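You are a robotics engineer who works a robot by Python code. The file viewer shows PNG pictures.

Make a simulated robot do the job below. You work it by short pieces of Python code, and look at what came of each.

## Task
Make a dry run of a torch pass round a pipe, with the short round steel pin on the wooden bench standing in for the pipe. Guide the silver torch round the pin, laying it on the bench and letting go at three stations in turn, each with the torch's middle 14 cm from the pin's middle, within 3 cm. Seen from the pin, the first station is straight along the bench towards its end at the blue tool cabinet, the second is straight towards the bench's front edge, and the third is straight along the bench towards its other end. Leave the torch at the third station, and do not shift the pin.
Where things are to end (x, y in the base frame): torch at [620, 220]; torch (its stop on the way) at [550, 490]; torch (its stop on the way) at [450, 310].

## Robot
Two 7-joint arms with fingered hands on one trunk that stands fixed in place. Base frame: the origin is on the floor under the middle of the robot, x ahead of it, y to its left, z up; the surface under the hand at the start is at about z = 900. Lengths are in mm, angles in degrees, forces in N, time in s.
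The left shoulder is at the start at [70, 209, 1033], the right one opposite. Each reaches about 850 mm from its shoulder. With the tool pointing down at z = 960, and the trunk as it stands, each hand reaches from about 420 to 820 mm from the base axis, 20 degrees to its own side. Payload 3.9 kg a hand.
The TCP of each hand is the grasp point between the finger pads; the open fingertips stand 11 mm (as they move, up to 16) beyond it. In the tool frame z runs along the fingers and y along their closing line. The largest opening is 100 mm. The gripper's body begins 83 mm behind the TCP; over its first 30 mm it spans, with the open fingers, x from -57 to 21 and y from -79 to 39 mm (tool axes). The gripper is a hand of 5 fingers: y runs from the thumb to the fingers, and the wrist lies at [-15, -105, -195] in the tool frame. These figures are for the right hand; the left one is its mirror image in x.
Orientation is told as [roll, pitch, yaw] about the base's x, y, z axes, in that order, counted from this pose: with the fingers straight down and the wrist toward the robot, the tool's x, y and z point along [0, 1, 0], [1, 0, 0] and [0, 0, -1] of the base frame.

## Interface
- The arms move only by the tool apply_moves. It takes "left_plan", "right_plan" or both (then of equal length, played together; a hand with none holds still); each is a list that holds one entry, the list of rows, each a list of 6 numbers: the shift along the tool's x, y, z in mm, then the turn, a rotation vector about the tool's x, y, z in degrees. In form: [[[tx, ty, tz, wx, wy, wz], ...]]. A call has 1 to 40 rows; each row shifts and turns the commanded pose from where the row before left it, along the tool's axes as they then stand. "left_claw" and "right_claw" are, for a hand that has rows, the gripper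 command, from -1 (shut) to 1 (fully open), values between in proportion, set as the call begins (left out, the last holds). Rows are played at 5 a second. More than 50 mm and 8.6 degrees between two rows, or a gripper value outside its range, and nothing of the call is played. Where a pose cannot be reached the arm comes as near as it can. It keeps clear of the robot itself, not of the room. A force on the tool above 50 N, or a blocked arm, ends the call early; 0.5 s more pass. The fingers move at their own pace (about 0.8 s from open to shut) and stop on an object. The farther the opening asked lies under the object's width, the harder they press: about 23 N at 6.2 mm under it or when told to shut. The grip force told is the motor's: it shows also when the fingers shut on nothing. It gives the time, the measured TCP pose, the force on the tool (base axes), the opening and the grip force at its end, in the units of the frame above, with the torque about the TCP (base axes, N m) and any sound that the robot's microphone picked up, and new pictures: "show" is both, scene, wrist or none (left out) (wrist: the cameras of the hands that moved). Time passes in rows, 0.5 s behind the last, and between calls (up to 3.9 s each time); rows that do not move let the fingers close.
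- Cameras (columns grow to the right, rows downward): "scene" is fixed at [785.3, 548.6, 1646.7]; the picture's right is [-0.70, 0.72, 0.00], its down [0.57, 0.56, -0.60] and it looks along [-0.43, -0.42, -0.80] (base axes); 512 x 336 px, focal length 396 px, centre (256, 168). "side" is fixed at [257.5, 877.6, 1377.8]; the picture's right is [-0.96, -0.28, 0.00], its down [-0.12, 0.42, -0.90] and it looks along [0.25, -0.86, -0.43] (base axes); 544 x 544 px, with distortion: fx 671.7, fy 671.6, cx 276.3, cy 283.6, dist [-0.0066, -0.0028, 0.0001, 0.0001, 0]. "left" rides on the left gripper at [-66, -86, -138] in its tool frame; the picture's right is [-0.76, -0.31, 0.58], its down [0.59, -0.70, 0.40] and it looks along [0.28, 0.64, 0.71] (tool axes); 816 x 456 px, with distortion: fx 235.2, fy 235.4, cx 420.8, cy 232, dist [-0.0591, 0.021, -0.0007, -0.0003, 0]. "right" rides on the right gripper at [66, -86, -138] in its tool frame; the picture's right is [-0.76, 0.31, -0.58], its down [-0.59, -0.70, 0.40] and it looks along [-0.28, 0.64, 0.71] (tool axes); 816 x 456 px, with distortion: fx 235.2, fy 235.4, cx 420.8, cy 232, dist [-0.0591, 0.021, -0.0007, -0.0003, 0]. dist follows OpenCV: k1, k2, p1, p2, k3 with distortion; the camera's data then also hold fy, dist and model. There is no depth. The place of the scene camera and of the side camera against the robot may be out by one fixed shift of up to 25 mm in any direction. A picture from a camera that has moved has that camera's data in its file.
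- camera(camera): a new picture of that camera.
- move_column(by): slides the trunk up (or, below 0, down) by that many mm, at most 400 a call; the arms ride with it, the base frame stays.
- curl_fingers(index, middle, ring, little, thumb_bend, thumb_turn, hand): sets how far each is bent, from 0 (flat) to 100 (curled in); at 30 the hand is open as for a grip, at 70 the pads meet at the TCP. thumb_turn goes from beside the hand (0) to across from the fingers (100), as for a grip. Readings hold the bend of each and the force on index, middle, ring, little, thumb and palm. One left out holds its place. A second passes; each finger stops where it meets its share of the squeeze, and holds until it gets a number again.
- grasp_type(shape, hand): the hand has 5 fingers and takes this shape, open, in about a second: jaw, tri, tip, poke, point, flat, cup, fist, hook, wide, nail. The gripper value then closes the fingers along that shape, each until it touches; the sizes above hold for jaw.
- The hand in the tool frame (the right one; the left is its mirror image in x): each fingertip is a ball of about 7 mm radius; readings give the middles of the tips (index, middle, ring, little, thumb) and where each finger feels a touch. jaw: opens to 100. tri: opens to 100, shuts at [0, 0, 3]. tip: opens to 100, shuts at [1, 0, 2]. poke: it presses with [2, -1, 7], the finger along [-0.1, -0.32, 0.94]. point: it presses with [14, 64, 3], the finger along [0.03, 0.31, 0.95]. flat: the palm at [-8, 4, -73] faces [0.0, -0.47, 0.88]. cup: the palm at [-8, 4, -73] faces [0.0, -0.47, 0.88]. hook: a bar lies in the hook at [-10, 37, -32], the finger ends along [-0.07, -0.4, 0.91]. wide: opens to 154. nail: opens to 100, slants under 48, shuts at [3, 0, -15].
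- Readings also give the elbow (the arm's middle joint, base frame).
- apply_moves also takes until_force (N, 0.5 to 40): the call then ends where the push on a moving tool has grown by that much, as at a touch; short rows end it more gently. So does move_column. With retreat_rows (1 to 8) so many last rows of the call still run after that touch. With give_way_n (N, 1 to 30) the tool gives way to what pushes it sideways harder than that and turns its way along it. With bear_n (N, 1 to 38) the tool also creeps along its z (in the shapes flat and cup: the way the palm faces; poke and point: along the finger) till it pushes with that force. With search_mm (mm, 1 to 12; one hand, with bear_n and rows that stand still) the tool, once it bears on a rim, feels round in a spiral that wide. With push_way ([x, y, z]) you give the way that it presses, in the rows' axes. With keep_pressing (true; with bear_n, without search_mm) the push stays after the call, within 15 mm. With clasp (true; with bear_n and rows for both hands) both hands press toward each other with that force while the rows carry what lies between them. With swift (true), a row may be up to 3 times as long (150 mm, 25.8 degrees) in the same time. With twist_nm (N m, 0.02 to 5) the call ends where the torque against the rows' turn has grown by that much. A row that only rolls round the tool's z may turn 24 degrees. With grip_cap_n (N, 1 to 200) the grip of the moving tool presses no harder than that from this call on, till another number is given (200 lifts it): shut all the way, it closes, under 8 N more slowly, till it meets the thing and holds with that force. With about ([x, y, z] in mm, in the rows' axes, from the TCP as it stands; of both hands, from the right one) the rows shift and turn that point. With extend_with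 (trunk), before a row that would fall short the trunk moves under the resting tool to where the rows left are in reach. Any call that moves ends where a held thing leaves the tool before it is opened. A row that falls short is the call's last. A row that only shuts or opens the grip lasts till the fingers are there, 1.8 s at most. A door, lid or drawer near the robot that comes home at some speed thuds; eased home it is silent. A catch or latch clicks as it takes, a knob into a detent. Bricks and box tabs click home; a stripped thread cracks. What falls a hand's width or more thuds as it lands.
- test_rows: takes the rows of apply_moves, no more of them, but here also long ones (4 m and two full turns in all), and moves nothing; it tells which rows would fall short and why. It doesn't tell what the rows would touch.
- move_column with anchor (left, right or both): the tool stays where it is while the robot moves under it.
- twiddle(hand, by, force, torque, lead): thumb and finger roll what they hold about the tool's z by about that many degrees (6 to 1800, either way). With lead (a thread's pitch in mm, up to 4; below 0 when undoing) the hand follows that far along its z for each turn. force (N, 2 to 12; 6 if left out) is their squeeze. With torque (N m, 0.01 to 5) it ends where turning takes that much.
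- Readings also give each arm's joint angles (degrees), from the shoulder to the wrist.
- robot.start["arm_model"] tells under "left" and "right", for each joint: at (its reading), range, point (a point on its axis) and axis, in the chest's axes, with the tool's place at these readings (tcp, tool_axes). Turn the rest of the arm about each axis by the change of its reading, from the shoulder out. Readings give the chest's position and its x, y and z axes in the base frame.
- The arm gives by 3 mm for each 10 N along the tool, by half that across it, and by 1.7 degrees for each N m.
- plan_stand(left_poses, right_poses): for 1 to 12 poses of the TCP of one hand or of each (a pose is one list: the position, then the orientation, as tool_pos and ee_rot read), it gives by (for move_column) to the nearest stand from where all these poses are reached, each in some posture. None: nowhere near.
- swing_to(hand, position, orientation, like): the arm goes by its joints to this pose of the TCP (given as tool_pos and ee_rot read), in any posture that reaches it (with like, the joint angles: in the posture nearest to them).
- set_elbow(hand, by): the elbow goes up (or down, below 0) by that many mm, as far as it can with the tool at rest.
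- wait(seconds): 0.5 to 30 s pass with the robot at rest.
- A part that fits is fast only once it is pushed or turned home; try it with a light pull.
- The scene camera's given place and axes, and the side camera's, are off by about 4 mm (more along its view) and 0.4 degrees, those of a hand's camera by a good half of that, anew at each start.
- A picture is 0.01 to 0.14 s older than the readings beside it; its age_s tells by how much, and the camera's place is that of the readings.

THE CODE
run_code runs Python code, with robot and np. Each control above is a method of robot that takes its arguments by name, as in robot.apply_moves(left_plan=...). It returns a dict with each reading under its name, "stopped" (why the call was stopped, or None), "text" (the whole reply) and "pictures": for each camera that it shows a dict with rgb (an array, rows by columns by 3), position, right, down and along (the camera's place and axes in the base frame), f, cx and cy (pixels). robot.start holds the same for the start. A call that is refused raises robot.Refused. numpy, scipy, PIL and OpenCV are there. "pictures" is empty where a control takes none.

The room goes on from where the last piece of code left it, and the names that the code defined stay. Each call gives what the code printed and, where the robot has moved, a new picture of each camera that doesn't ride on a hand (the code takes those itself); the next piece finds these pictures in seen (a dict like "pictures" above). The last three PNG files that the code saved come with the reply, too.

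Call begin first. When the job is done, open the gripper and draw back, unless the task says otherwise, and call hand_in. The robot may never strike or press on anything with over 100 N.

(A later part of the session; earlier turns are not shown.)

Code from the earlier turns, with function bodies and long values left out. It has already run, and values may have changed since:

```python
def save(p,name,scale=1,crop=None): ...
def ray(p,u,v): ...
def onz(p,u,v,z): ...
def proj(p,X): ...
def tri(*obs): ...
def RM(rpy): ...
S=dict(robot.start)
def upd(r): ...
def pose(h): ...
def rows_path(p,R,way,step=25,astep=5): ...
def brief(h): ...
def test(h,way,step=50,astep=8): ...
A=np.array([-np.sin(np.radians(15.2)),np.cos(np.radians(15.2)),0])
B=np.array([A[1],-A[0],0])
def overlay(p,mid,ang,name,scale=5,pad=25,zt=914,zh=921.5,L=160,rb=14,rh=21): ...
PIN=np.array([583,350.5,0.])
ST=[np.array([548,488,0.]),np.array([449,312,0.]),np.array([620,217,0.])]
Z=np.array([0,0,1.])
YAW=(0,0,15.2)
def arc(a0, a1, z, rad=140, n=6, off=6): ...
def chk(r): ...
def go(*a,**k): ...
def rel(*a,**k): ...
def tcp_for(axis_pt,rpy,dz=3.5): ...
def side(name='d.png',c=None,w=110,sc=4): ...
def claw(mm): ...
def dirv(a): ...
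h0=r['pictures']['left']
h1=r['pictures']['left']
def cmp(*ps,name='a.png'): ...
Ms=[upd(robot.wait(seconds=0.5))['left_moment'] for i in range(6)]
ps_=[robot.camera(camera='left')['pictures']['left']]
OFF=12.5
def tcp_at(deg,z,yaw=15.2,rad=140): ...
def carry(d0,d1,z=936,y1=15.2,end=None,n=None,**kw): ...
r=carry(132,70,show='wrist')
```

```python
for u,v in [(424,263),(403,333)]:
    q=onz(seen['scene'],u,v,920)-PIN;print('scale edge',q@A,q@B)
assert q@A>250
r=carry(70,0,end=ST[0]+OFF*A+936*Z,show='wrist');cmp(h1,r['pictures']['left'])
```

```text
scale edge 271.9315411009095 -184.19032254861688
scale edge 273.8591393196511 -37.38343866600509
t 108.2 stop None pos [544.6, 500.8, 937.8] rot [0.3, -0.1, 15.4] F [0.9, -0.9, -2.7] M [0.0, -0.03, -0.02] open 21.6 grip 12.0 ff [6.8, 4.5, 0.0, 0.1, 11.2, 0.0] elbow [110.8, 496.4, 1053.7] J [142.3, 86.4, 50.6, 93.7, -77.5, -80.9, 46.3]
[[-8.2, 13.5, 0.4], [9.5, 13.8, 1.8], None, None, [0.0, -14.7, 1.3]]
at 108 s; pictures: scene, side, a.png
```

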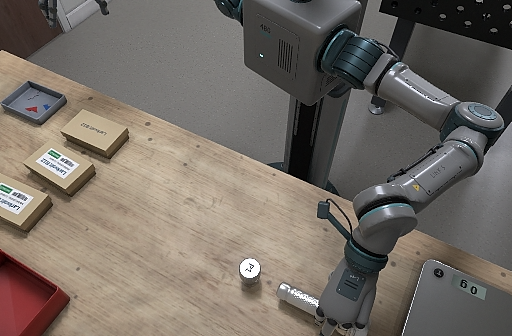

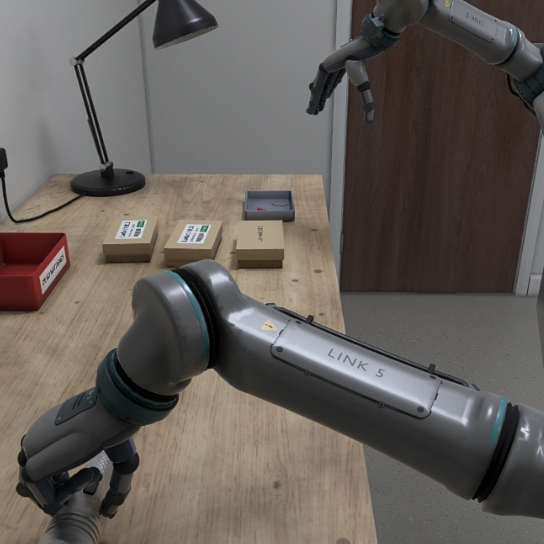

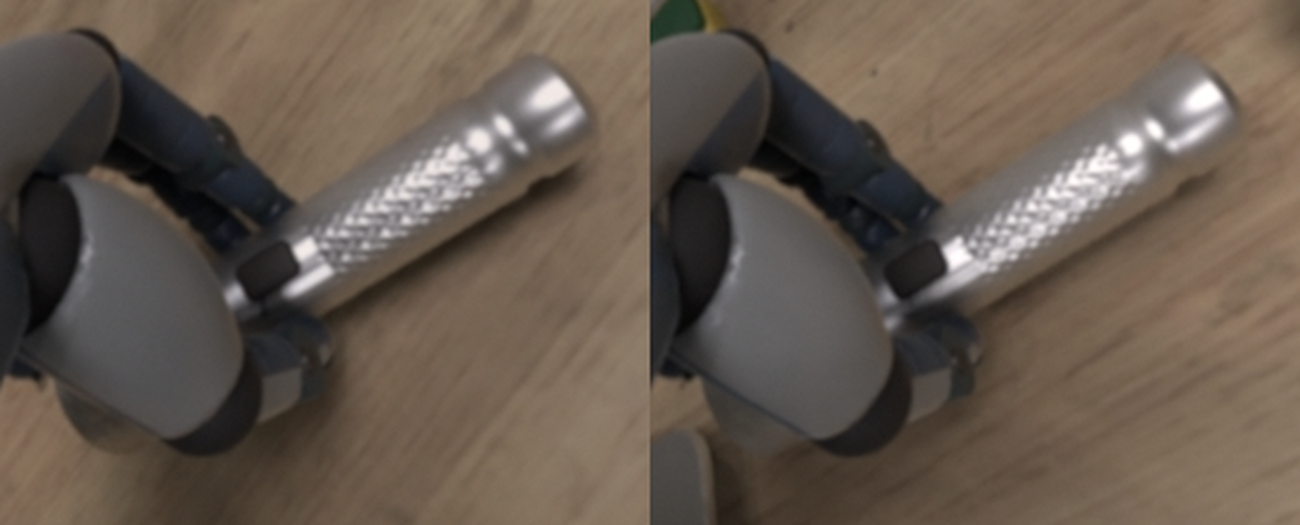

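```python
def lower(i,yaw=15.2):
    q=ST[i]+OFF*dirv(yaw)
    go('left',[(q+925*Z,(0,0,yaw))],step=2.5)
    r=go('left',[(q+917.5*Z,(0,0,yaw))],step=0.8,until_force=2.2)
    r=rel('left',(0,0,0),5,show='wrist');print(r.get('left_mean force'));return r
r=lower(0);cmp(h1,r['pictures']['left'])
```

```text
t 109.6 stop None pos [545.0, 500.7, 923.9] rot [0.3, 0.0, 15.4] F [0.3, -0.3, -2.6] M [-0.01, -0.01, -0.01] open 21.6 grip 11.7 ff [6.8, 4.5, 0.0, 0.0, 11.2, 0.0] elbow [107.4, 493.3, 1050.5] J [141.6, 87.2, 49.8, 94.4, -78.9, -79.2, 46.1]
t 111.7 stop None pos [545.1, 500.2, 919.2] rot [-0.4, 0.1, 15.4] F [-0.6, -0.4, -1.1] M [-0.02, -0.01, 0.02] open 21.6 grip 11.7 ff [6.7, 4.3, 0.0, 0.1, 11.2, 0.0] elbow [107.4, 493.3, 1050.5] J [141.2, 87.1, 49.4, 94.3, -78.8, -78.0, 45.9]
t 112.7 stop None pos [545.0, 500.2, 919.2] rot [-0.4, 0.1, 15.4] F [-0.8, 0.7, -0.5] M [0.0, -0.01, 0.04] open 21.6 grip 11.9 ff [6.8, 4.5, 0.0, 0.0, 11.1, 0.0] elbow [107.4, 493.3, 1050.5] J [141.2, 87.1, 49.4, 94.3, -78.7, -78.0, 45.9]
[0.04, -0.23, -0.48]
at 113 s; pictures: scene, side, a.png
```

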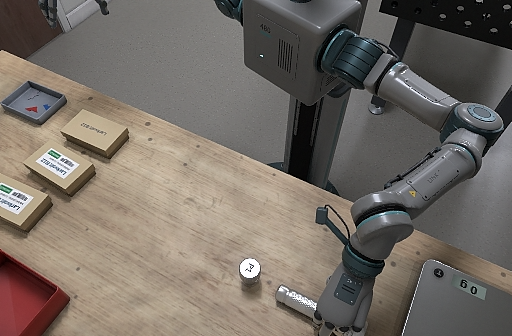

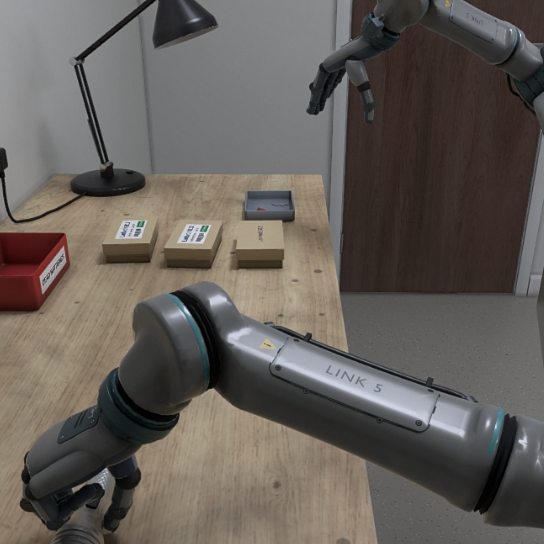

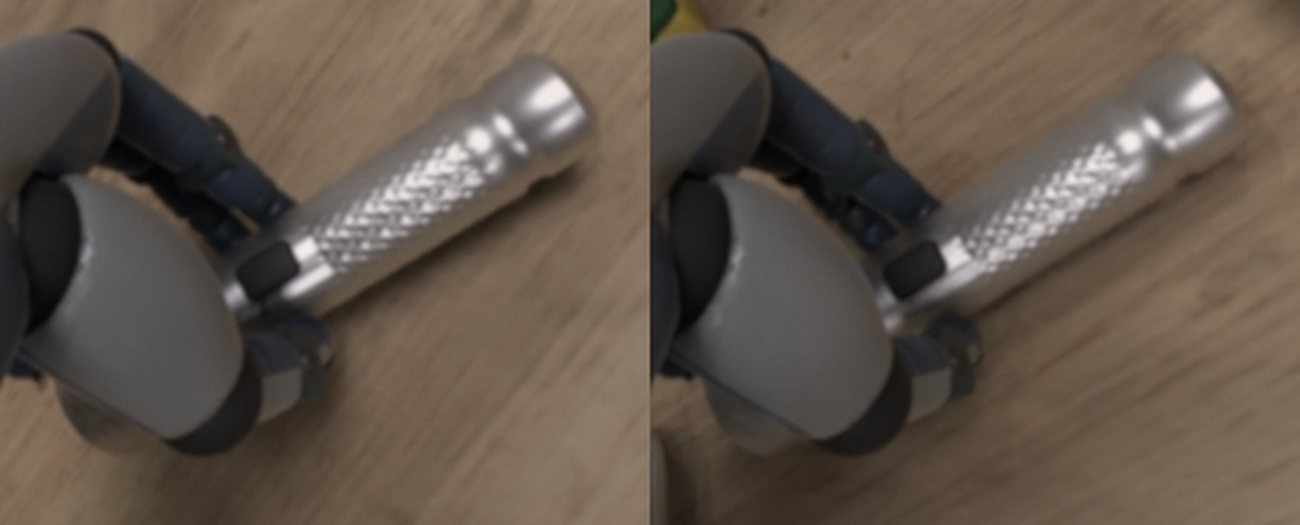

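```python
def release():
    rel('left',(0,0,-0.4),1,extra=1)
    rel('left',(0,0,0),4,claw=claw(34))
    rel('left',(0,0,0),4,claw=claw(56))
    rel('left',(0,0,90),9)
release()
upd(robot.wait(seconds=2))
r=go('left',[(ST[0]+75*A+10*B+1030*Z,YAW)],step=15,show='wrist');pb=r['pictures']['left']
save(pb,'a.png',1.5);overlay(pb,ST[0]-np.array([2,0,0]),15.2,'b.png')
```

```text
t 113.2 stop None pos [545.0, 500.1, 919.0] rot [-0.4, 0.1, 15.4] F [-0.4, 0.5, 1.6] M [-0.01, -0.02, 0.01] open 21.6 grip 11.9 ff [6.8, 4.5, 0.0, 0.0, 11.1, 0.0] elbow [107.4, 493.3, 1050.5] J [141.1, 87.2, 49.4, 94.3, -78.9, -77.9, 45.9]
t 115.0 stop None pos [545.7, 499.3, 918.0] rot [-0.4, 0.1, 15.4] F [0.0, 0.4, -0.4] M [0.01, 0.01, -0.01] open 32.1 grip 0.1 ff [0.1, 0.0, 0.0, 0.1, 0.1, 0.0] elbow [106.6, 493.4, 1051.4] J [141.1, 87.2, 49.3, 94.3, -78.9, -77.9, 45.9]
t 116.2 stop None pos [545.7, 499.3, 918.0] rot [-0.4, 0.1, 15.4] F [0.8, -0.3, 0.4] M [0.0, 0.04, 0.02] open 58.4 grip 0.0 ff [0.0, 0.1, 0.1, 0.0, 0.0, 0.1] elbow [106.6, 493.4, 1051.4] J [141.1, 87.2, 49.3, 94.3, -78.9, -77.9, 45.9]
t 118.5 stop None pos [546.7, 498.5, 1008.4] rot [-0.4, 0.1, 15.4] F [-0.2, 0.5, -0.4] M [0.02, -0.02, 0.02] open 58.4 grip 0.0 ff [0.0, 0.1, 0.0, 0.0, 0.0, 0.0] elbow [123.7, 488.3, 1086.2] J [146.8, 80.3, 53.1, 87.5, -68.5, -89.3, 46.9]
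t 121.8 stop None pos [537.8, 564.0, 1029.0] rot [-0.2, -0.3, 14.9] F [0.0, 0.2, -0.1] M [-0.04, 0.03, -0.04] open 58.4 grip 0.1 ff [0.0, 0.0, 0.1, 0.0, 0.0, 0.0] elbow [128.7, 486.2, 1093.9] J [147.7, 78.7, 53.8, 74.5, -64.2, -90.2, 34.4]
at 122 s; pictures: scene, side, a.png, b.png
```

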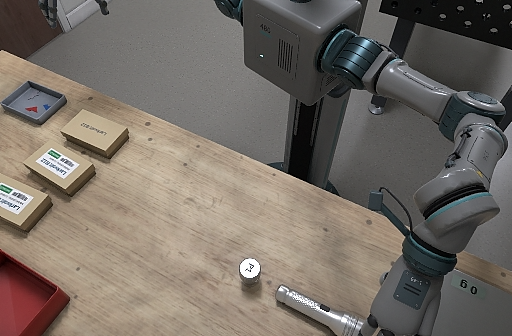

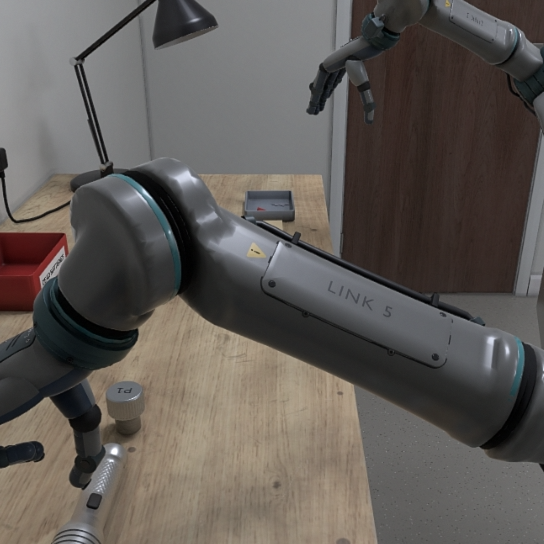

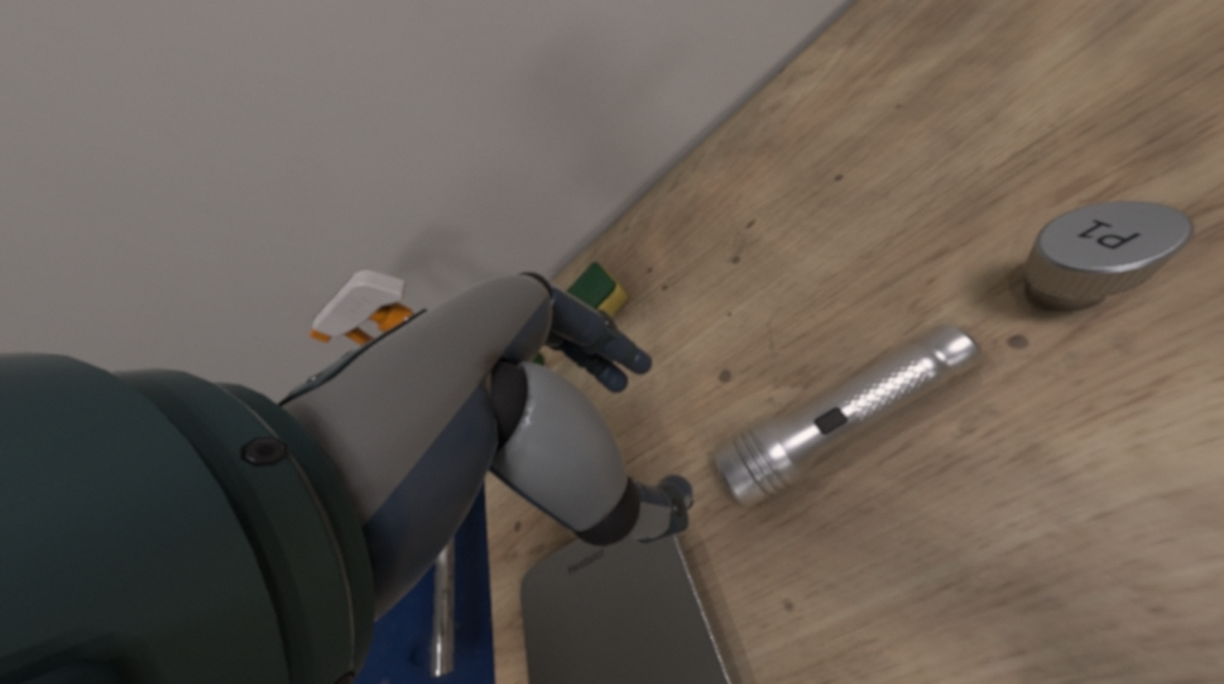

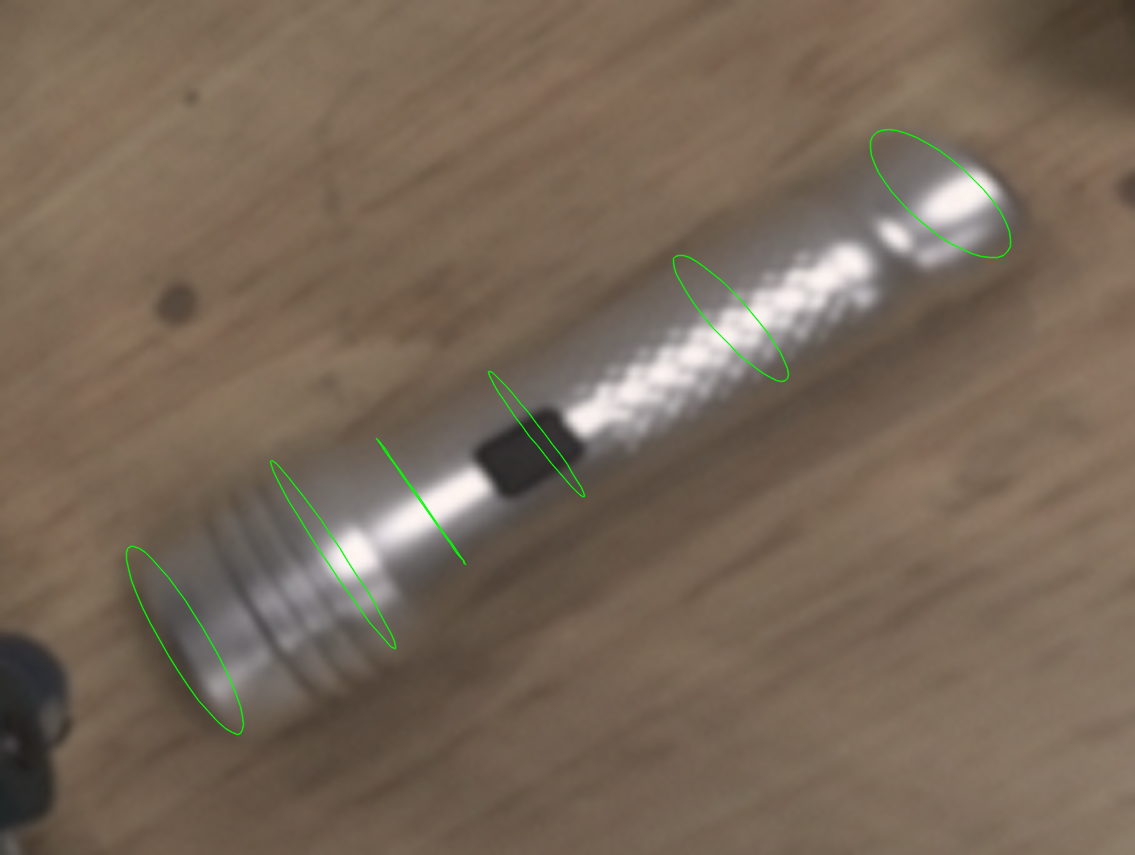

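```python
upd(robot.wait(seconds=1.5))
def pick(m,ang):
    g=np.array(m,float)+OFF*dirv(ang);rp=(0,0,ang)
    go('left',[(g+1000*Z,rp)],step=15,claw=claw(52))
    go('left',[(g+955*Z,rp)],step=10)
    go('left',[(g+928*Z,rp)],step=4,until_force=2.5);assert not S['stopped']
    go('left',[(g+920.3*Z,rp)],step=2.5,until_force=2.5);assert not S['stopped']
    rel('left',(0,0,0),3,claw=claw(35),grip_cap_n=12)
    r=rel('left',(0,0,0),6,claw=claw(18),grip_cap_n=12,show='wrist');a=r['pictures']['left']
    print(S['left_fingertips'],S.get('left_touch'))
    assert 20<S['left_opening']<30
    r=rel('left',(0,0,16),6,extra=5,show='wrist');print(S.get('left_touch'),r.get('left_mean force'))
    cmp(h1,a,r['pictures']['left']);return r['pictures']['left']
h2=pick([547.3,486.3,0],14.8)
```

```text
t 124.8 stop None pos [543.7, 496.9, 1000.7] rot [0.1, 0.3, 14.9] F [-0.4, 0.8, 0.1] M [0.0, 0.01, -0.01] open 56.0 grip 0.1 ff [0.1, 0.0, 0.0, 0.1, 0.1, 0.0] elbow [124.7, 489.3, 1085.5] J [148.1, 81.0, 51.2, 88.9, -69.3, -88.9, 46.8]
t 126.2 stop None pos [545.5, 501.8, 954.6] rot [0.0, 0.4, 15.0] F [0.2, -0.6, 0.0] M [-0.02, 0.01, 0.01] open 52.3 grip 0.1 ff [0.0, 0.0, 0.0, 0.0, 0.1, 0.0] elbow [116.2, 493.7, 1065.1] J [145.8, 84.6, 48.8, 92.0, -74.4, -83.1, 45.7]
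t 128.0 stop None pos [544.0, 496.6, 929.1] rot [0.1, -0.3, 14.5] F [-0.3, 0.4, -0.8] M [-0.02, 0.04, 0.0] open 52.3 grip 0.0 ff [0.1, 0.1, 0.0, 0.1, 0.0, 0.0] elbow [108.0, 495.3, 1051.8] J [144.6, 87.3, 47.4, 94.7, -78.1, -79.2, 45.2]
t 129.2 stop None pos [544.7, 498.7, 919.8] rot [-0.1, -0.3, 15.1] F [0.4, -0.3, 0.0] M [-0.02, -0.01, -0.01] open 52.3 grip 0.1 ff [0.1, 0.1, 0.0, 0.0, 0.0, 0.0] elbow [103.3, 497.7, 1050.4] J [144.1, 87.6, 46.8, 94.9, -79.3, -77.9, 45.5]
t 130.8 stop None pos [544.8, 498.8, 920.0] rot [0.0, -0.4, 14.9] F [0.0, 0.2, -0.7] M [-0.04, -0.04, -0.03] open 34.6 grip 0.1 ff [0.1, 0.0, 0.1, 0.1, 0.0, 0.0] elbow [103.3, 497.7, 1050.4] J [144.1, 87.6, 46.8, 94.9, -79.3, -77.9, 45.5]
t 133.1 stop None pos [544.9, 499.1, 919.5] rot [0.0, -0.3, 14.9] F [-0.1, 0.4, 0.5] M [-0.03, 0.01, -0.02] open 23.5 grip 12.7 ff [6.6, 3.9, 0.0, 0.0, 10.2, 0.0] elbow [103.3, 497.7, 1050.4] J [144.0, 87.6, 46.8, 94.9, -79.3, -77.8, 45.5]
[[-8.8, 18.0, 3.6], [8.5, 17.8, 3.5], [23.6, -19.8, -54.5], [31.7, -16.9, -62.7], [0.0, -20.9, 3.1]] [[-9.0, 14.4, 1.0], [8.9, 13.3, 2.3], None, None, [1.0, -15.8, 1.1]]
t 135.4 stop None pos [543.7, 498.1, 936.9] rot [0.0, -0.3, 14.9] F [0.4, -0.5, -2.0] M [0.02, 0.03, 0.02] open 24.0 grip 12.5 ff [7.7, 3.4, 0.0, 0.1, 11.0, 0.1] elbow [109.5, 493.9, 1057.6] J [145.3, 86.8, 47.8, 94.2, -77.3, -80.5, 45.8]
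[[-9.1, 13.1, 0.6], [9.2, 13.6, 1.1], None, None, [0.5, -16.4, 1.2]] [0.14, 0.0, -2.0]
at 135 s; pictures: scene, side, a.png
```

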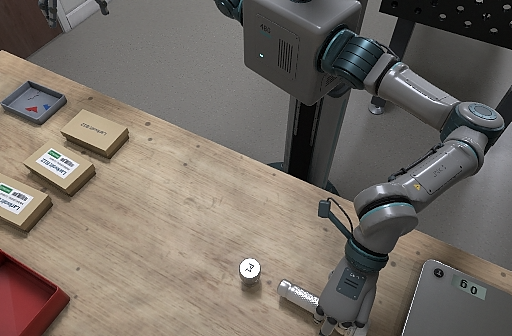

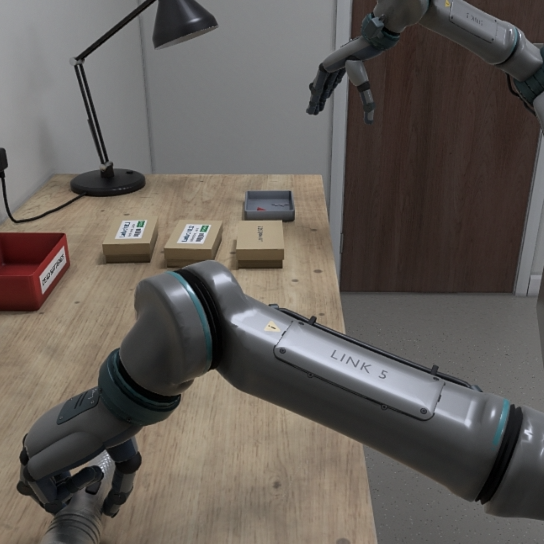

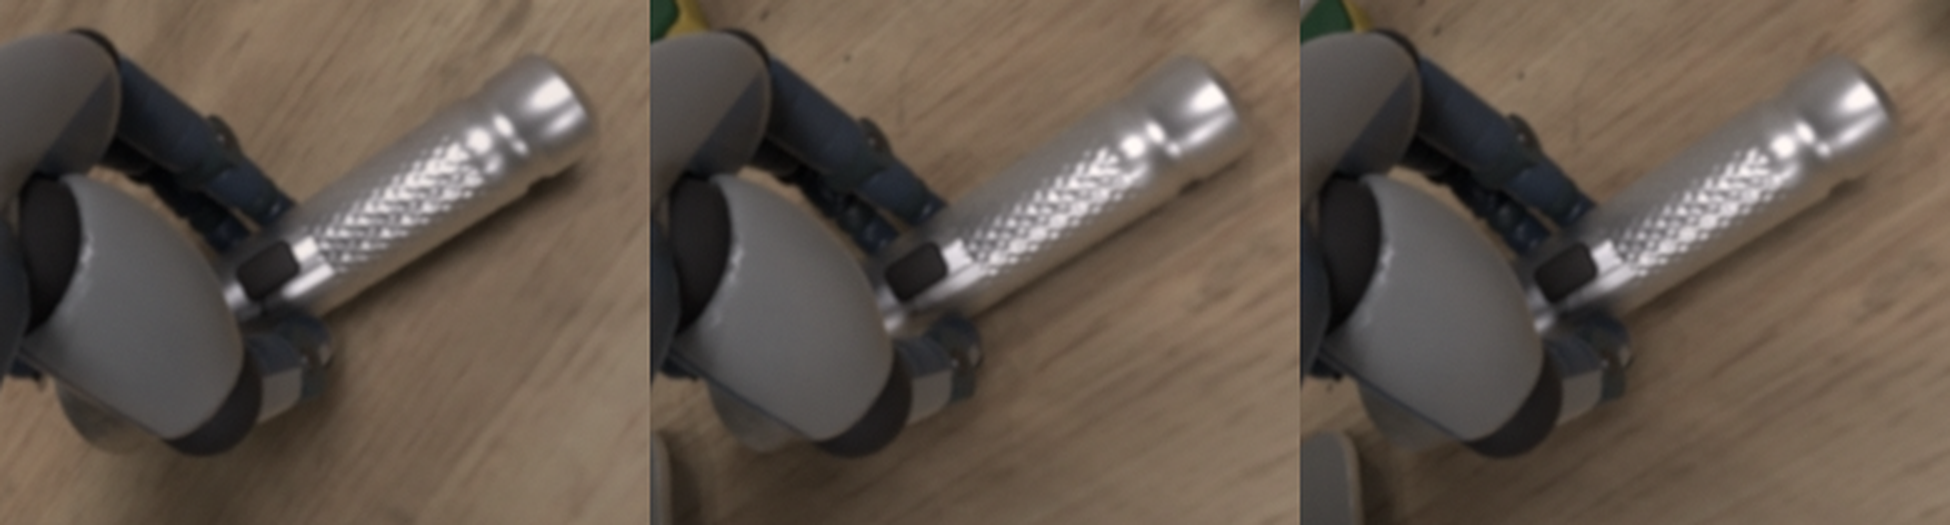

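```python
r1=carry(0,45,show='wrist')
r=carry(45,90,end=ST[1]+OFF*A+936*Z,show='wrist');cmp(h2,r1['pictures']['left'],r['pictures']['left'])
```

```text
t 140.6 stop None pos [459.0, 432.8, 937.7] rot [0.2, 0.3, 14.9] F [0.2, -0.5, -2.8] M [0.0, 0.02, -0.02] open 24.0 grip 11.6 ff [7.9, 3.1, 0.0, 0.0, 11.0, 0.0] elbow [61.6, 495.0, 986.5] J [147.7, 104.1, 56.1, 119.5, -77.7, -102.1, 62.5]
[[-9.2, 13.3, 0.2], [9.3, 12.5, 1.7], None, None, [-0.8, -16.3, 1.3]]
t 145.9 stop None pos [444.5, 325.2, 936.1] rot [-0.2, 0.1, 15.3] F [0.4, 0.1, -1.9] M [-0.01, 0.02, 0.01] open 24.6 grip 11.9 ff [6.8, 3.8, 0.0, 0.1, 10.6, 0.0] elbow [80.5, 498.8, 1018.9] J [144.5, 96.1, 56.2, 133.6, -76.4, -104.1, 85.1]
[[-8.8, 12.9, -0.5], [8.4, 12.6, 1.5], None, None, [-0.7, -15.9, 1.2]]
at 146 s; pictures: scene, side, a.png
```

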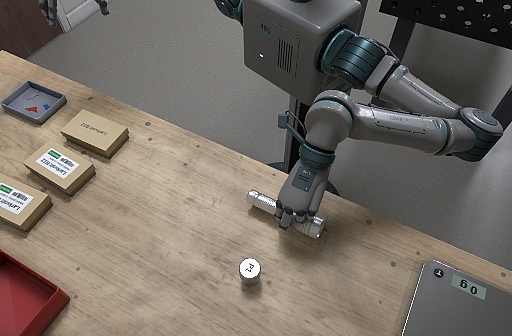

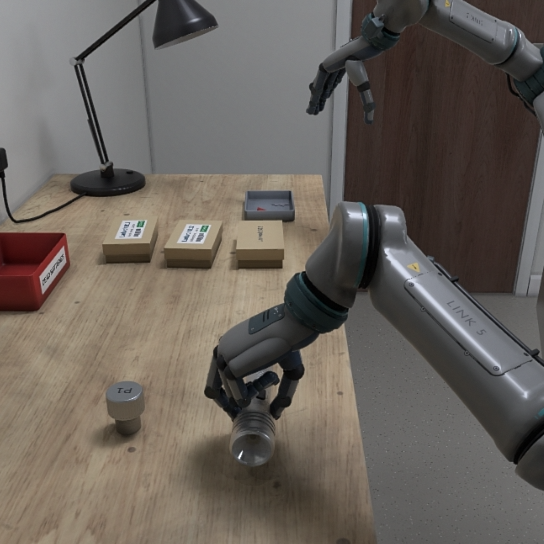

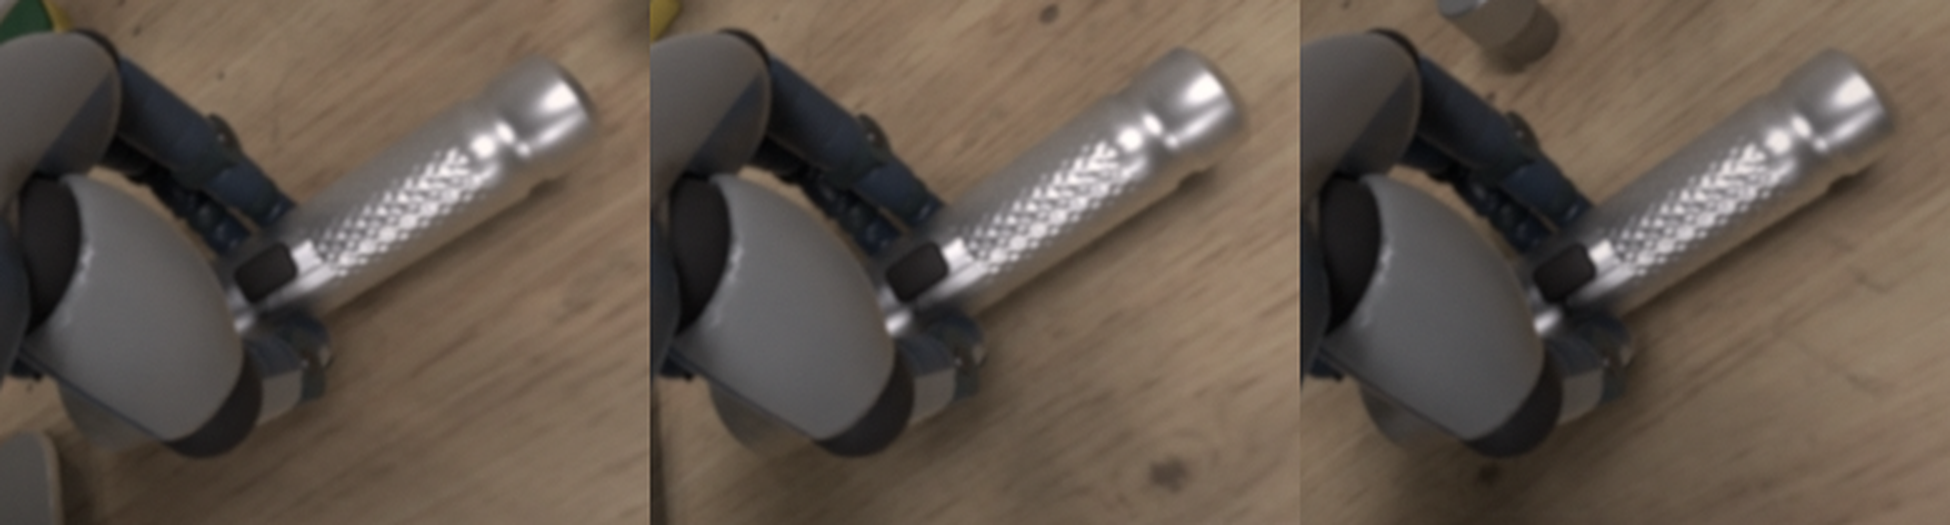

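```python
def settle(r):
    for j in range(4):
        if r['left_mean force'][2]>-0.8: return
        r=rel('left',(0,0,-0.7),1,extra=5);print(r['left_mean force'])
    raise RuntimeError('not borne')
r=lower(1);settle(r)
release()
upd(robot.wait(seconds=2))
r=go('left',[(ST[1]+75*A+10*B+1030*Z,YAW)],step=15,show='wrist');pb=r['pictures']['left']
save(pb,'a.png',1.5);overlay(pb,ST[1]-np.array([2,0,0]),15.2,'b.png')
```

```text
t 147.2 stop None pos [445.1, 322.6, 926.0] rot [0.1, -0.3, 15.4] F [0.7, 0.3, -2.0] M [-0.01, -0.02, -0.02] open 24.6 grip 11.9 ff [6.8, 3.8, 0.0, 0.0, 10.6, 0.0] elbow [81.5, 496.9, 1016.2] J [143.6, 96.6, 55.1, 134.5, -79.3, -102.4, 85.1]
t 150.0 stop stopped in row 11 (left hand): the force on the tool changed by as much as was asked; the commanded pose now lies on the row's line, as far along as the tool got pos [448.1, 324.5, 918.5] rot [0.0, 0.0, 15.1] F [0.1, 0.3, -2.1] M [0.01, 0.0, -0.02] open 23.9 grip 12.0 ff [6.5, 4.1, 0.0, 0.0, 10.5, 0.0] elbow [77.7, 499.4, 1015.2] J [143.1, 96.9, 54.3, 134.1, -80.5, -100.9, 83.8]
t 151.0 stop None pos [448.1, 324.5, 918.5] rot [0.0, 0.0, 15.1] F [0.3, -0.7, -2.2] M [-0.03, 0.04, -0.02] open 23.9 grip 12.1 ff [6.8, 3.3, 0.0, 0.0, 10.2, 0.0] elbow [77.7, 499.4, 1015.2] J [143.1, 96.9, 54.3, 134.1, -80.5, -100.9, 83.8]
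[0.02, -0.34, -1.92]
t 152.8 stop None pos [448.3, 324.6, 918.2] rot [0.0, -0.1, 15.1] F [-0.3, 0.9, 0.8] M [0.01, -0.03, 0.0] open 23.3 grip 12.0 ff [6.7, 2.9, 0.0, 0.1, 10.1, 0.0] elbow [77.7, 499.4, 1015.2] J [143.0, 96.9, 54.3, 134.1, -80.7, -100.8, 83.8]
[0.28, -0.06, -1.57]
t 154.1 stop None pos [448.1, 325.1, 917.5] rot [0.0, -0.1, 15.1] F [-0.3, -0.1, 3.1] M [-0.02, 0.0, 0.0] open 23.3 grip 12.4 ff [6.9, 3.0, 0.1, 0.1, 10.0, 0.1] elbow [77.7, 499.4, 1015.2] J [143.0, 97.0, 54.2, 134.2, -80.7, -100.8, 83.8]
[0.23, 0.11, 2.4]
t 154.6 stop None pos [448.1, 325.1, 917.5] rot [0.0, -0.1, 15.1] F [0.7, -0.3, 3.0] M [-0.03, -0.06, -0.01] open 23.3 grip 12.0 ff [6.9, 3.0, 0.0, 0.1, 10.0, 0.0] elbow [77.7, 499.4, 1015.2] J [143.0, 97.0, 54.3, 134.2, -80.7, -100.8, 83.8]
t 156.8 stop None pos [448.0, 325.1, 917.5] rot [0.0, 0.0, 15.1] F [-0.1, -0.1, 0.1] M [0.0, 0.02, 0.01] open 32.4 grip 0.0 ff [0.1, 0.0, 0.0, 0.1, 0.2, 0.0] elbow [77.7, 499.4, 1015.2] J [143.0, 97.0, 54.3, 134.1, -80.6, -100.8, 83.8]
t 158.2 stop None pos [448.0, 325.2, 917.5] rot [0.0, 0.0, 15.1] F [-0.6, 0.4, 0.5] M [-0.01, 0.0, 0.03] open 55.8 grip 0.0 ff [0.1, 0.0, 0.0, 0.0, 0.2, 0.1] elbow [77.7, 499.4, 1015.2] J [143.0, 97.0, 54.3, 134.1, -80.6, -100.8, 83.8]
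t 160.5 stop None pos [447.7, 324.1, 1003.4] rot [0.0, 0.0, 15.1] F [0.8, 0.2, 0.2] M [0.02, -0.02, 0.01] open 55.8 grip 0.1 ff [0.0, 0.1, 0.0, 0.0, 0.0, 0.1] elbow [99.6, 493.9, 1054.1] J [149.5, 88.9, 61.5, 127.2, -63.5, -111.3, 86.8]
t 163.9 stop None pos [438.6, 388.3, 1032.4] rot [0.0, 0.0, 15.1] F [-0.7, 0.7, -0.8] M [0.02, 0.01, 0.02] open 55.8 grip 0.1 ff [0.1, 0.1, 0.0, 0.0, 0.0, 0.1] elbow [85.0, 494.5, 1034.0] J [152.5, 94.2, 64.5, 120.0, -59.7, -117.6, 77.4]
at 164 s; pictures: scene, side, a.png, b.png
```

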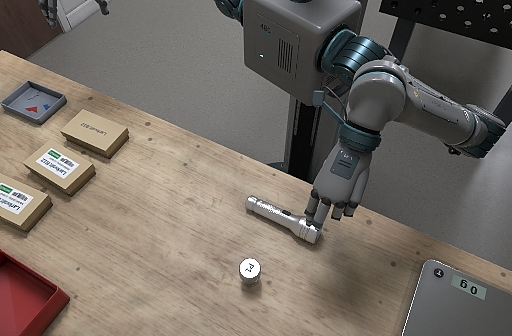

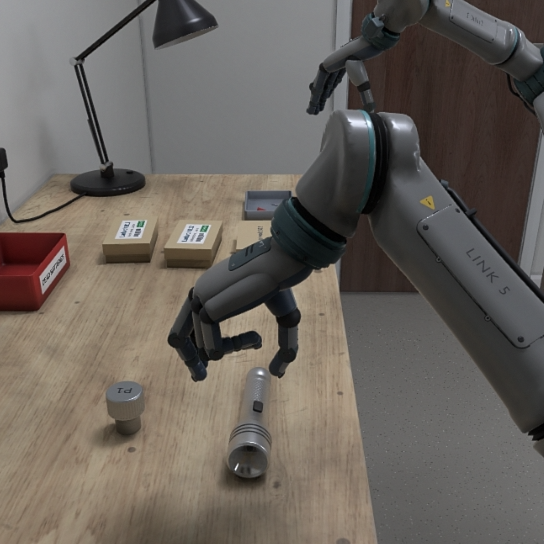

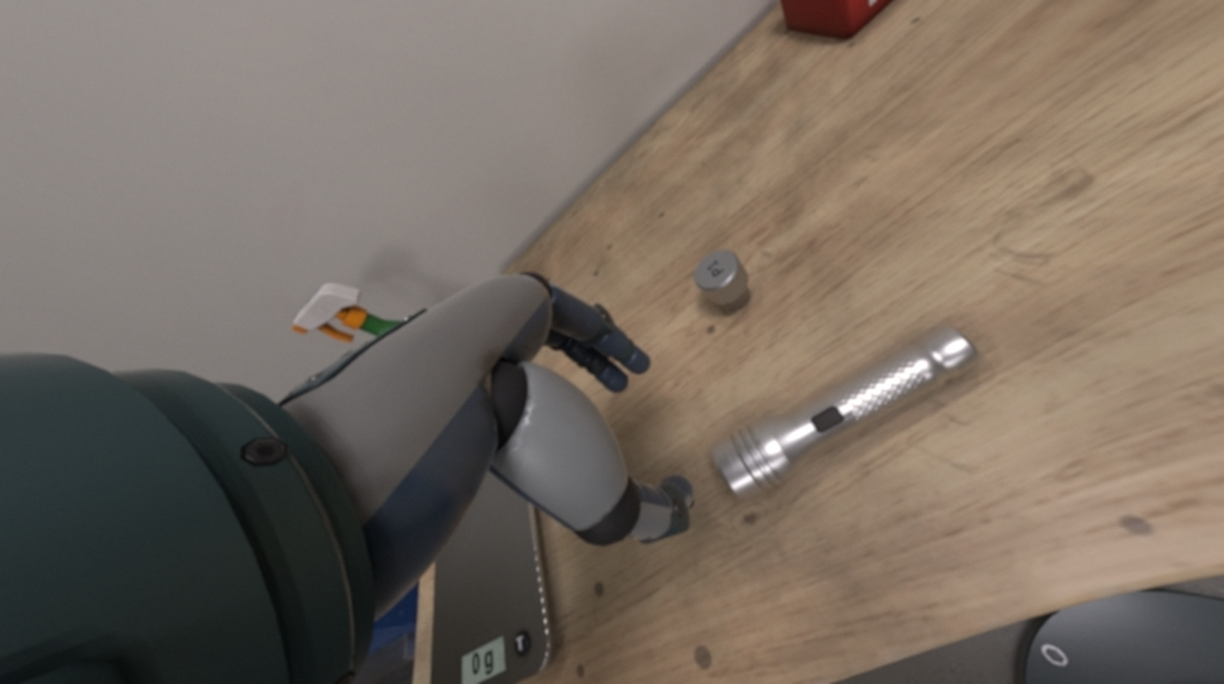

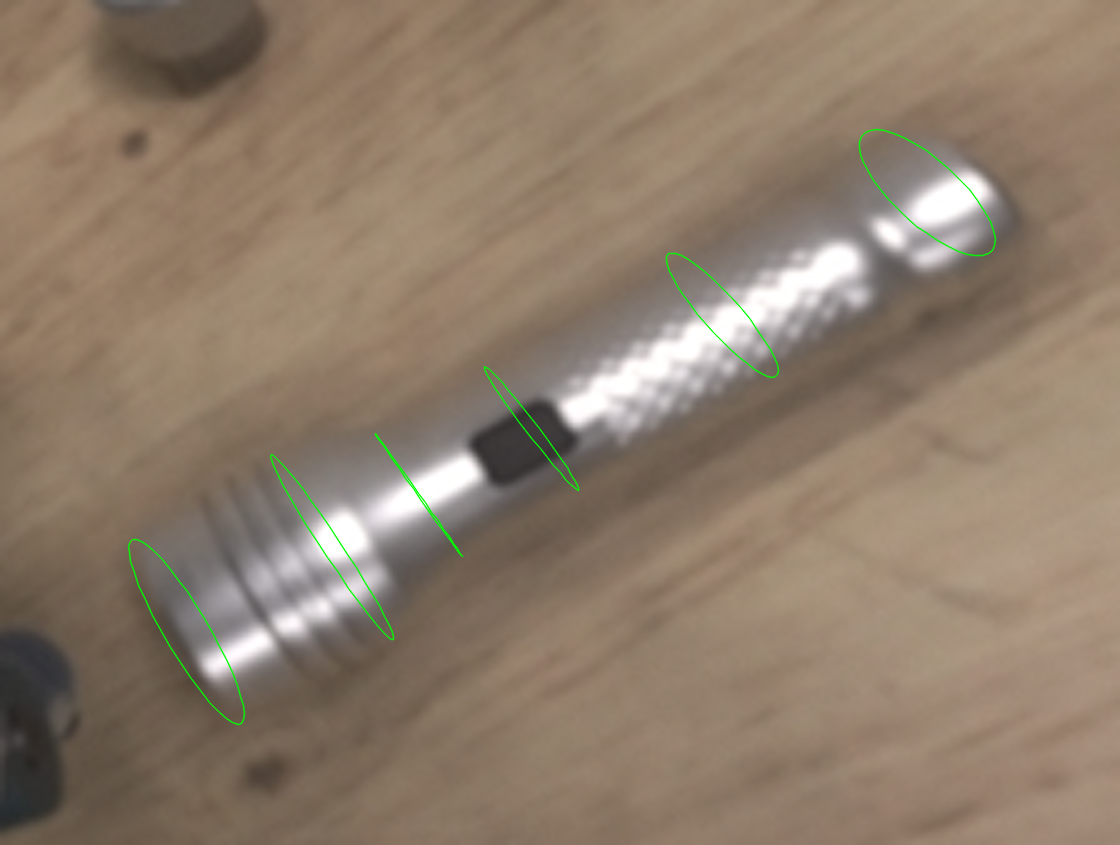

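```python
upd(robot.wait(seconds=1.5))
h3=pick([450,311.5,0],13.8)
```

```text
t 166.8 stop None pos [446.0, 321.1, 999.6] rot [0.1, -0.1, 14.0] F [-0.1, -0.3, 0.3] M [-0.02, 0.0, -0.02] open 52.0 grip 0.2 ff [0.0, 0.0, 0.0, 0.0, 0.0, 0.0] elbow [96.6, 496.2, 1051.7] J [149.5, 89.6, 61.0, 128.0, -64.1, -110.6, 85.8]
t 168.3 stop None pos [448.6, 323.0, 958.2] rot [0.0, 0.1, 13.4] F [0.3, -0.4, 0.2] M [0.0, 0.01, -0.01] open 52.0 grip 0.1 ff [0.1, 0.0, 0.1, 0.0, 0.0, 0.1] elbow [85.6, 496.5, 1028.0] J [146.4, 93.8, 57.6, 131.3, -72.3, -105.0, 83.1]
t 170.3 stop None pos [447.2, 325.8, 925.4] rot [0.1, 0.2, 14.0] F [0.5, 1.2, -0.3] M [0.0, -0.03, 0.0] open 52.0 grip 0.1 ff [0.1, 0.0, 0.0, 0.1, 0.0, 0.0] elbow [75.6, 497.9, 1014.5] J [143.9, 97.0, 54.8, 133.8, -78.8, -101.7, 82.6]
t 171.2 stop None pos [446.5, 322.8, 920.3] rot [0.1, 0.2, 14.0] F [-0.2, -0.3, -0.3] M [0.0, -0.01, -0.01] open 52.0 grip 0.0 ff [0.1, 0.1, 0.0, 0.0, 0.1, 0.0] elbow [75.1, 497.4, 1016.0] J [143.5, 97.5, 54.5, 134.5, -79.7, -101.3, 82.8]
t 172.8 stop None pos [446.6, 323.0, 920.4] rot [0.1, 0.2, 14.0] F [-0.4, 0.2, -1.2] M [0.02, 0.02, -0.03] open 35.8 grip 0.0 ff [0.1, 0.0, 0.0, 0.0, 0.1, 0.0] elbow [75.1, 497.4, 1016.0] J [143.6, 97.5, 54.5, 134.4, -79.7, -101.3, 82.7]
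t 175.0 stop None pos [444.8, 323.9, 920.0] rot [0.1, 0.2, 14.0] F [-0.5, -0.7, 0.3] M [0.01, -0.02, -0.01] open 25.9 grip 11.6 ff [5.0, 5.5, 0.1, 0.0, 10.4, 0.1] elbow [75.1, 497.4, 1016.0] J [143.5, 97.5, 54.4, 134.5, -79.8, -101.2, 82.7]
[[-8.8, 18.3, 3.7], [9.6, 19.3, 4.7], [23.1, -18.5, -53.8], [32.3, -17.0, -62.1], [-0.2, -19.7, 1.7]] [[-9.1, 14.4, 1.6], [7.9, 14.5, 1.9], None, None, [-0.3, -14.5, 0.0]]
t 177.3 stop None pos [446.7, 324.1, 935.3] rot [0.1, 0.2, 14.0] F [0.1, 0.3, -1.8] M [0.01, 0.01, 0.0] open 25.6 grip 11.7 ff [5.1, 5.4, 0.0, 0.1, 10.1, 0.0] elbow [81.8, 494.7, 1019.3] J [144.7, 96.2, 56.0, 133.4, -76.5, -103.2, 83.3]
[[-8.8, 14.6, 2.2], [8.3, 14.2, 2.4], None, None, [-0.3, -15.0, 1.8]] [-0.09, 0.28, -2.13]
at 177 s; pictures: scene, side, a.png
```

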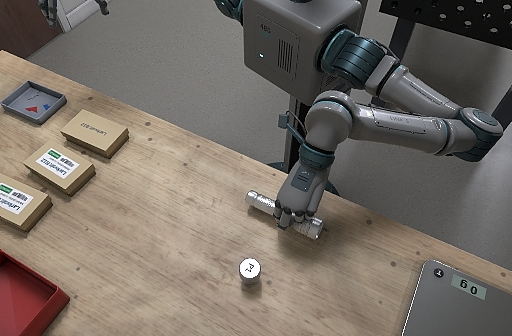

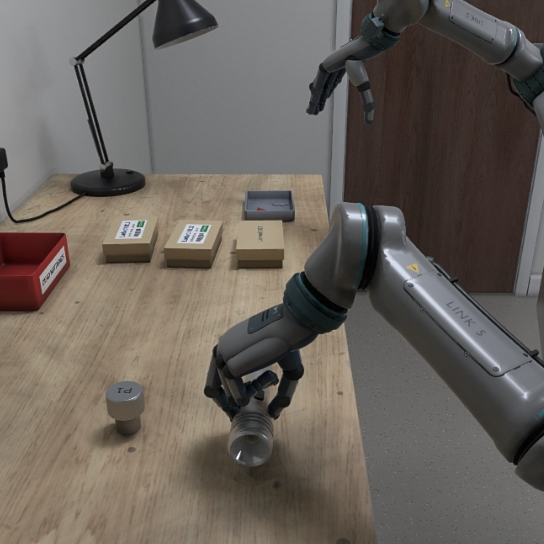

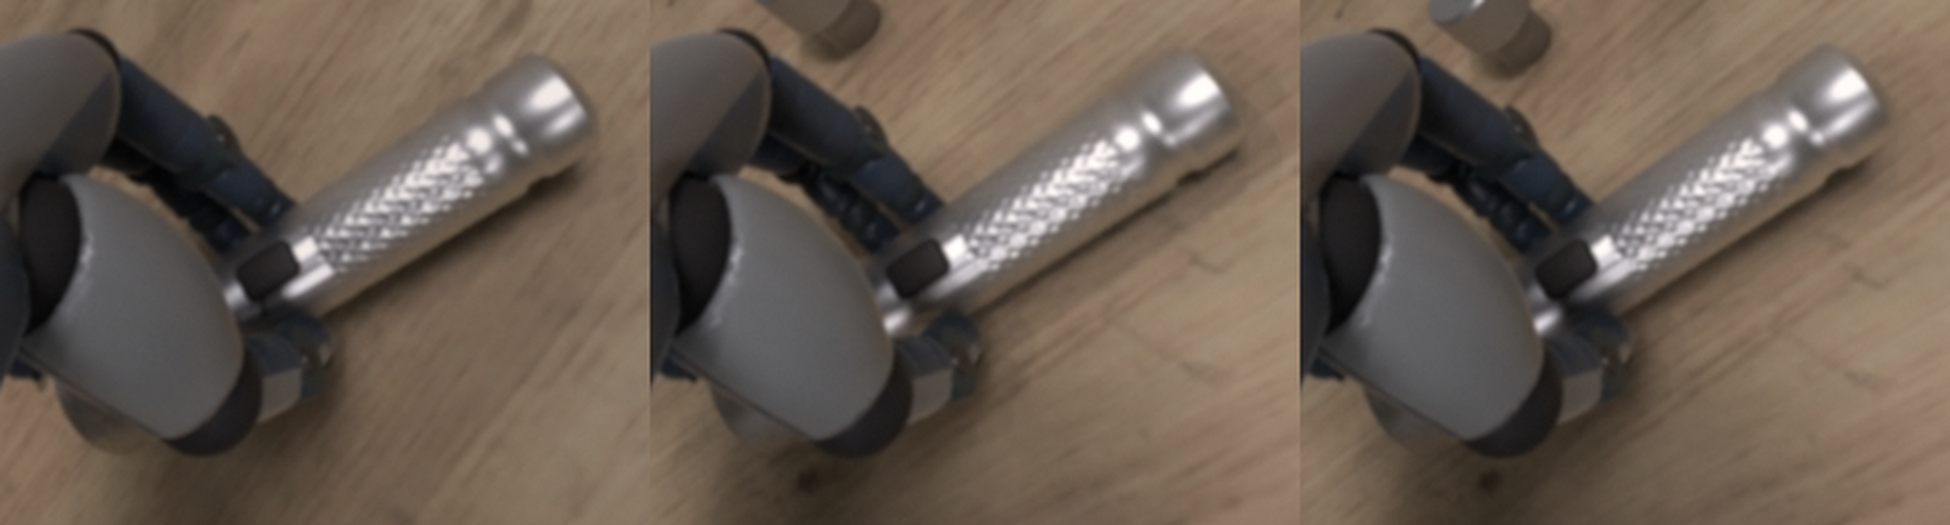

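```python
r1=carry(90,135,show='wrist')
r=carry(135,180,end=ST[2]+OFF*A+936*Z,show='wrist');cmp(h3,r1['pictures']['left'],r['pictures']['left'])
```

```text
t 182.5 stop None pos [507.6, 240.6, 937.5] rot [-0.1, -0.4, 14.9] F [0.4, 0.3, -2.1] M [-0.02, -0.01, 0.01] open 24.9 grip 12.1 ff [5.0, 5.8, 0.0, 0.1, 10.4, 0.0] elbow [168.0, 470.1, 1117.9] J [139.7, 69.0, 54.0, 124.7, -78.5, -90.0, 96.5]
[[-8.6, 14.4, 0.5], [8.7, 14.0, 2.5], None, None, [0.4, -15.2, 0.7]]
t 187.8 stop None pos [617.9, 228.9, 935.0] rot [-0.2, 0.0, 14.9] F [-0.3, -0.5, -2.1] M [-0.03, 0.03, 0.0] open 24.3 grip 12.0 ff [5.0, 5.6, 0.0, 0.0, 10.4, 0.0] elbow [238.1, 413.8, 1147.3] J [128.6, 50.3, 56.8, 98.9, -77.9, -77.4, 86.1]
[[-7.5, 13.2, 1.1], [8.8, 14.8, 3.1], None, None, [0.4, -15.2, 0.8]]
at 188 s; pictures: scene, side, a.png
```

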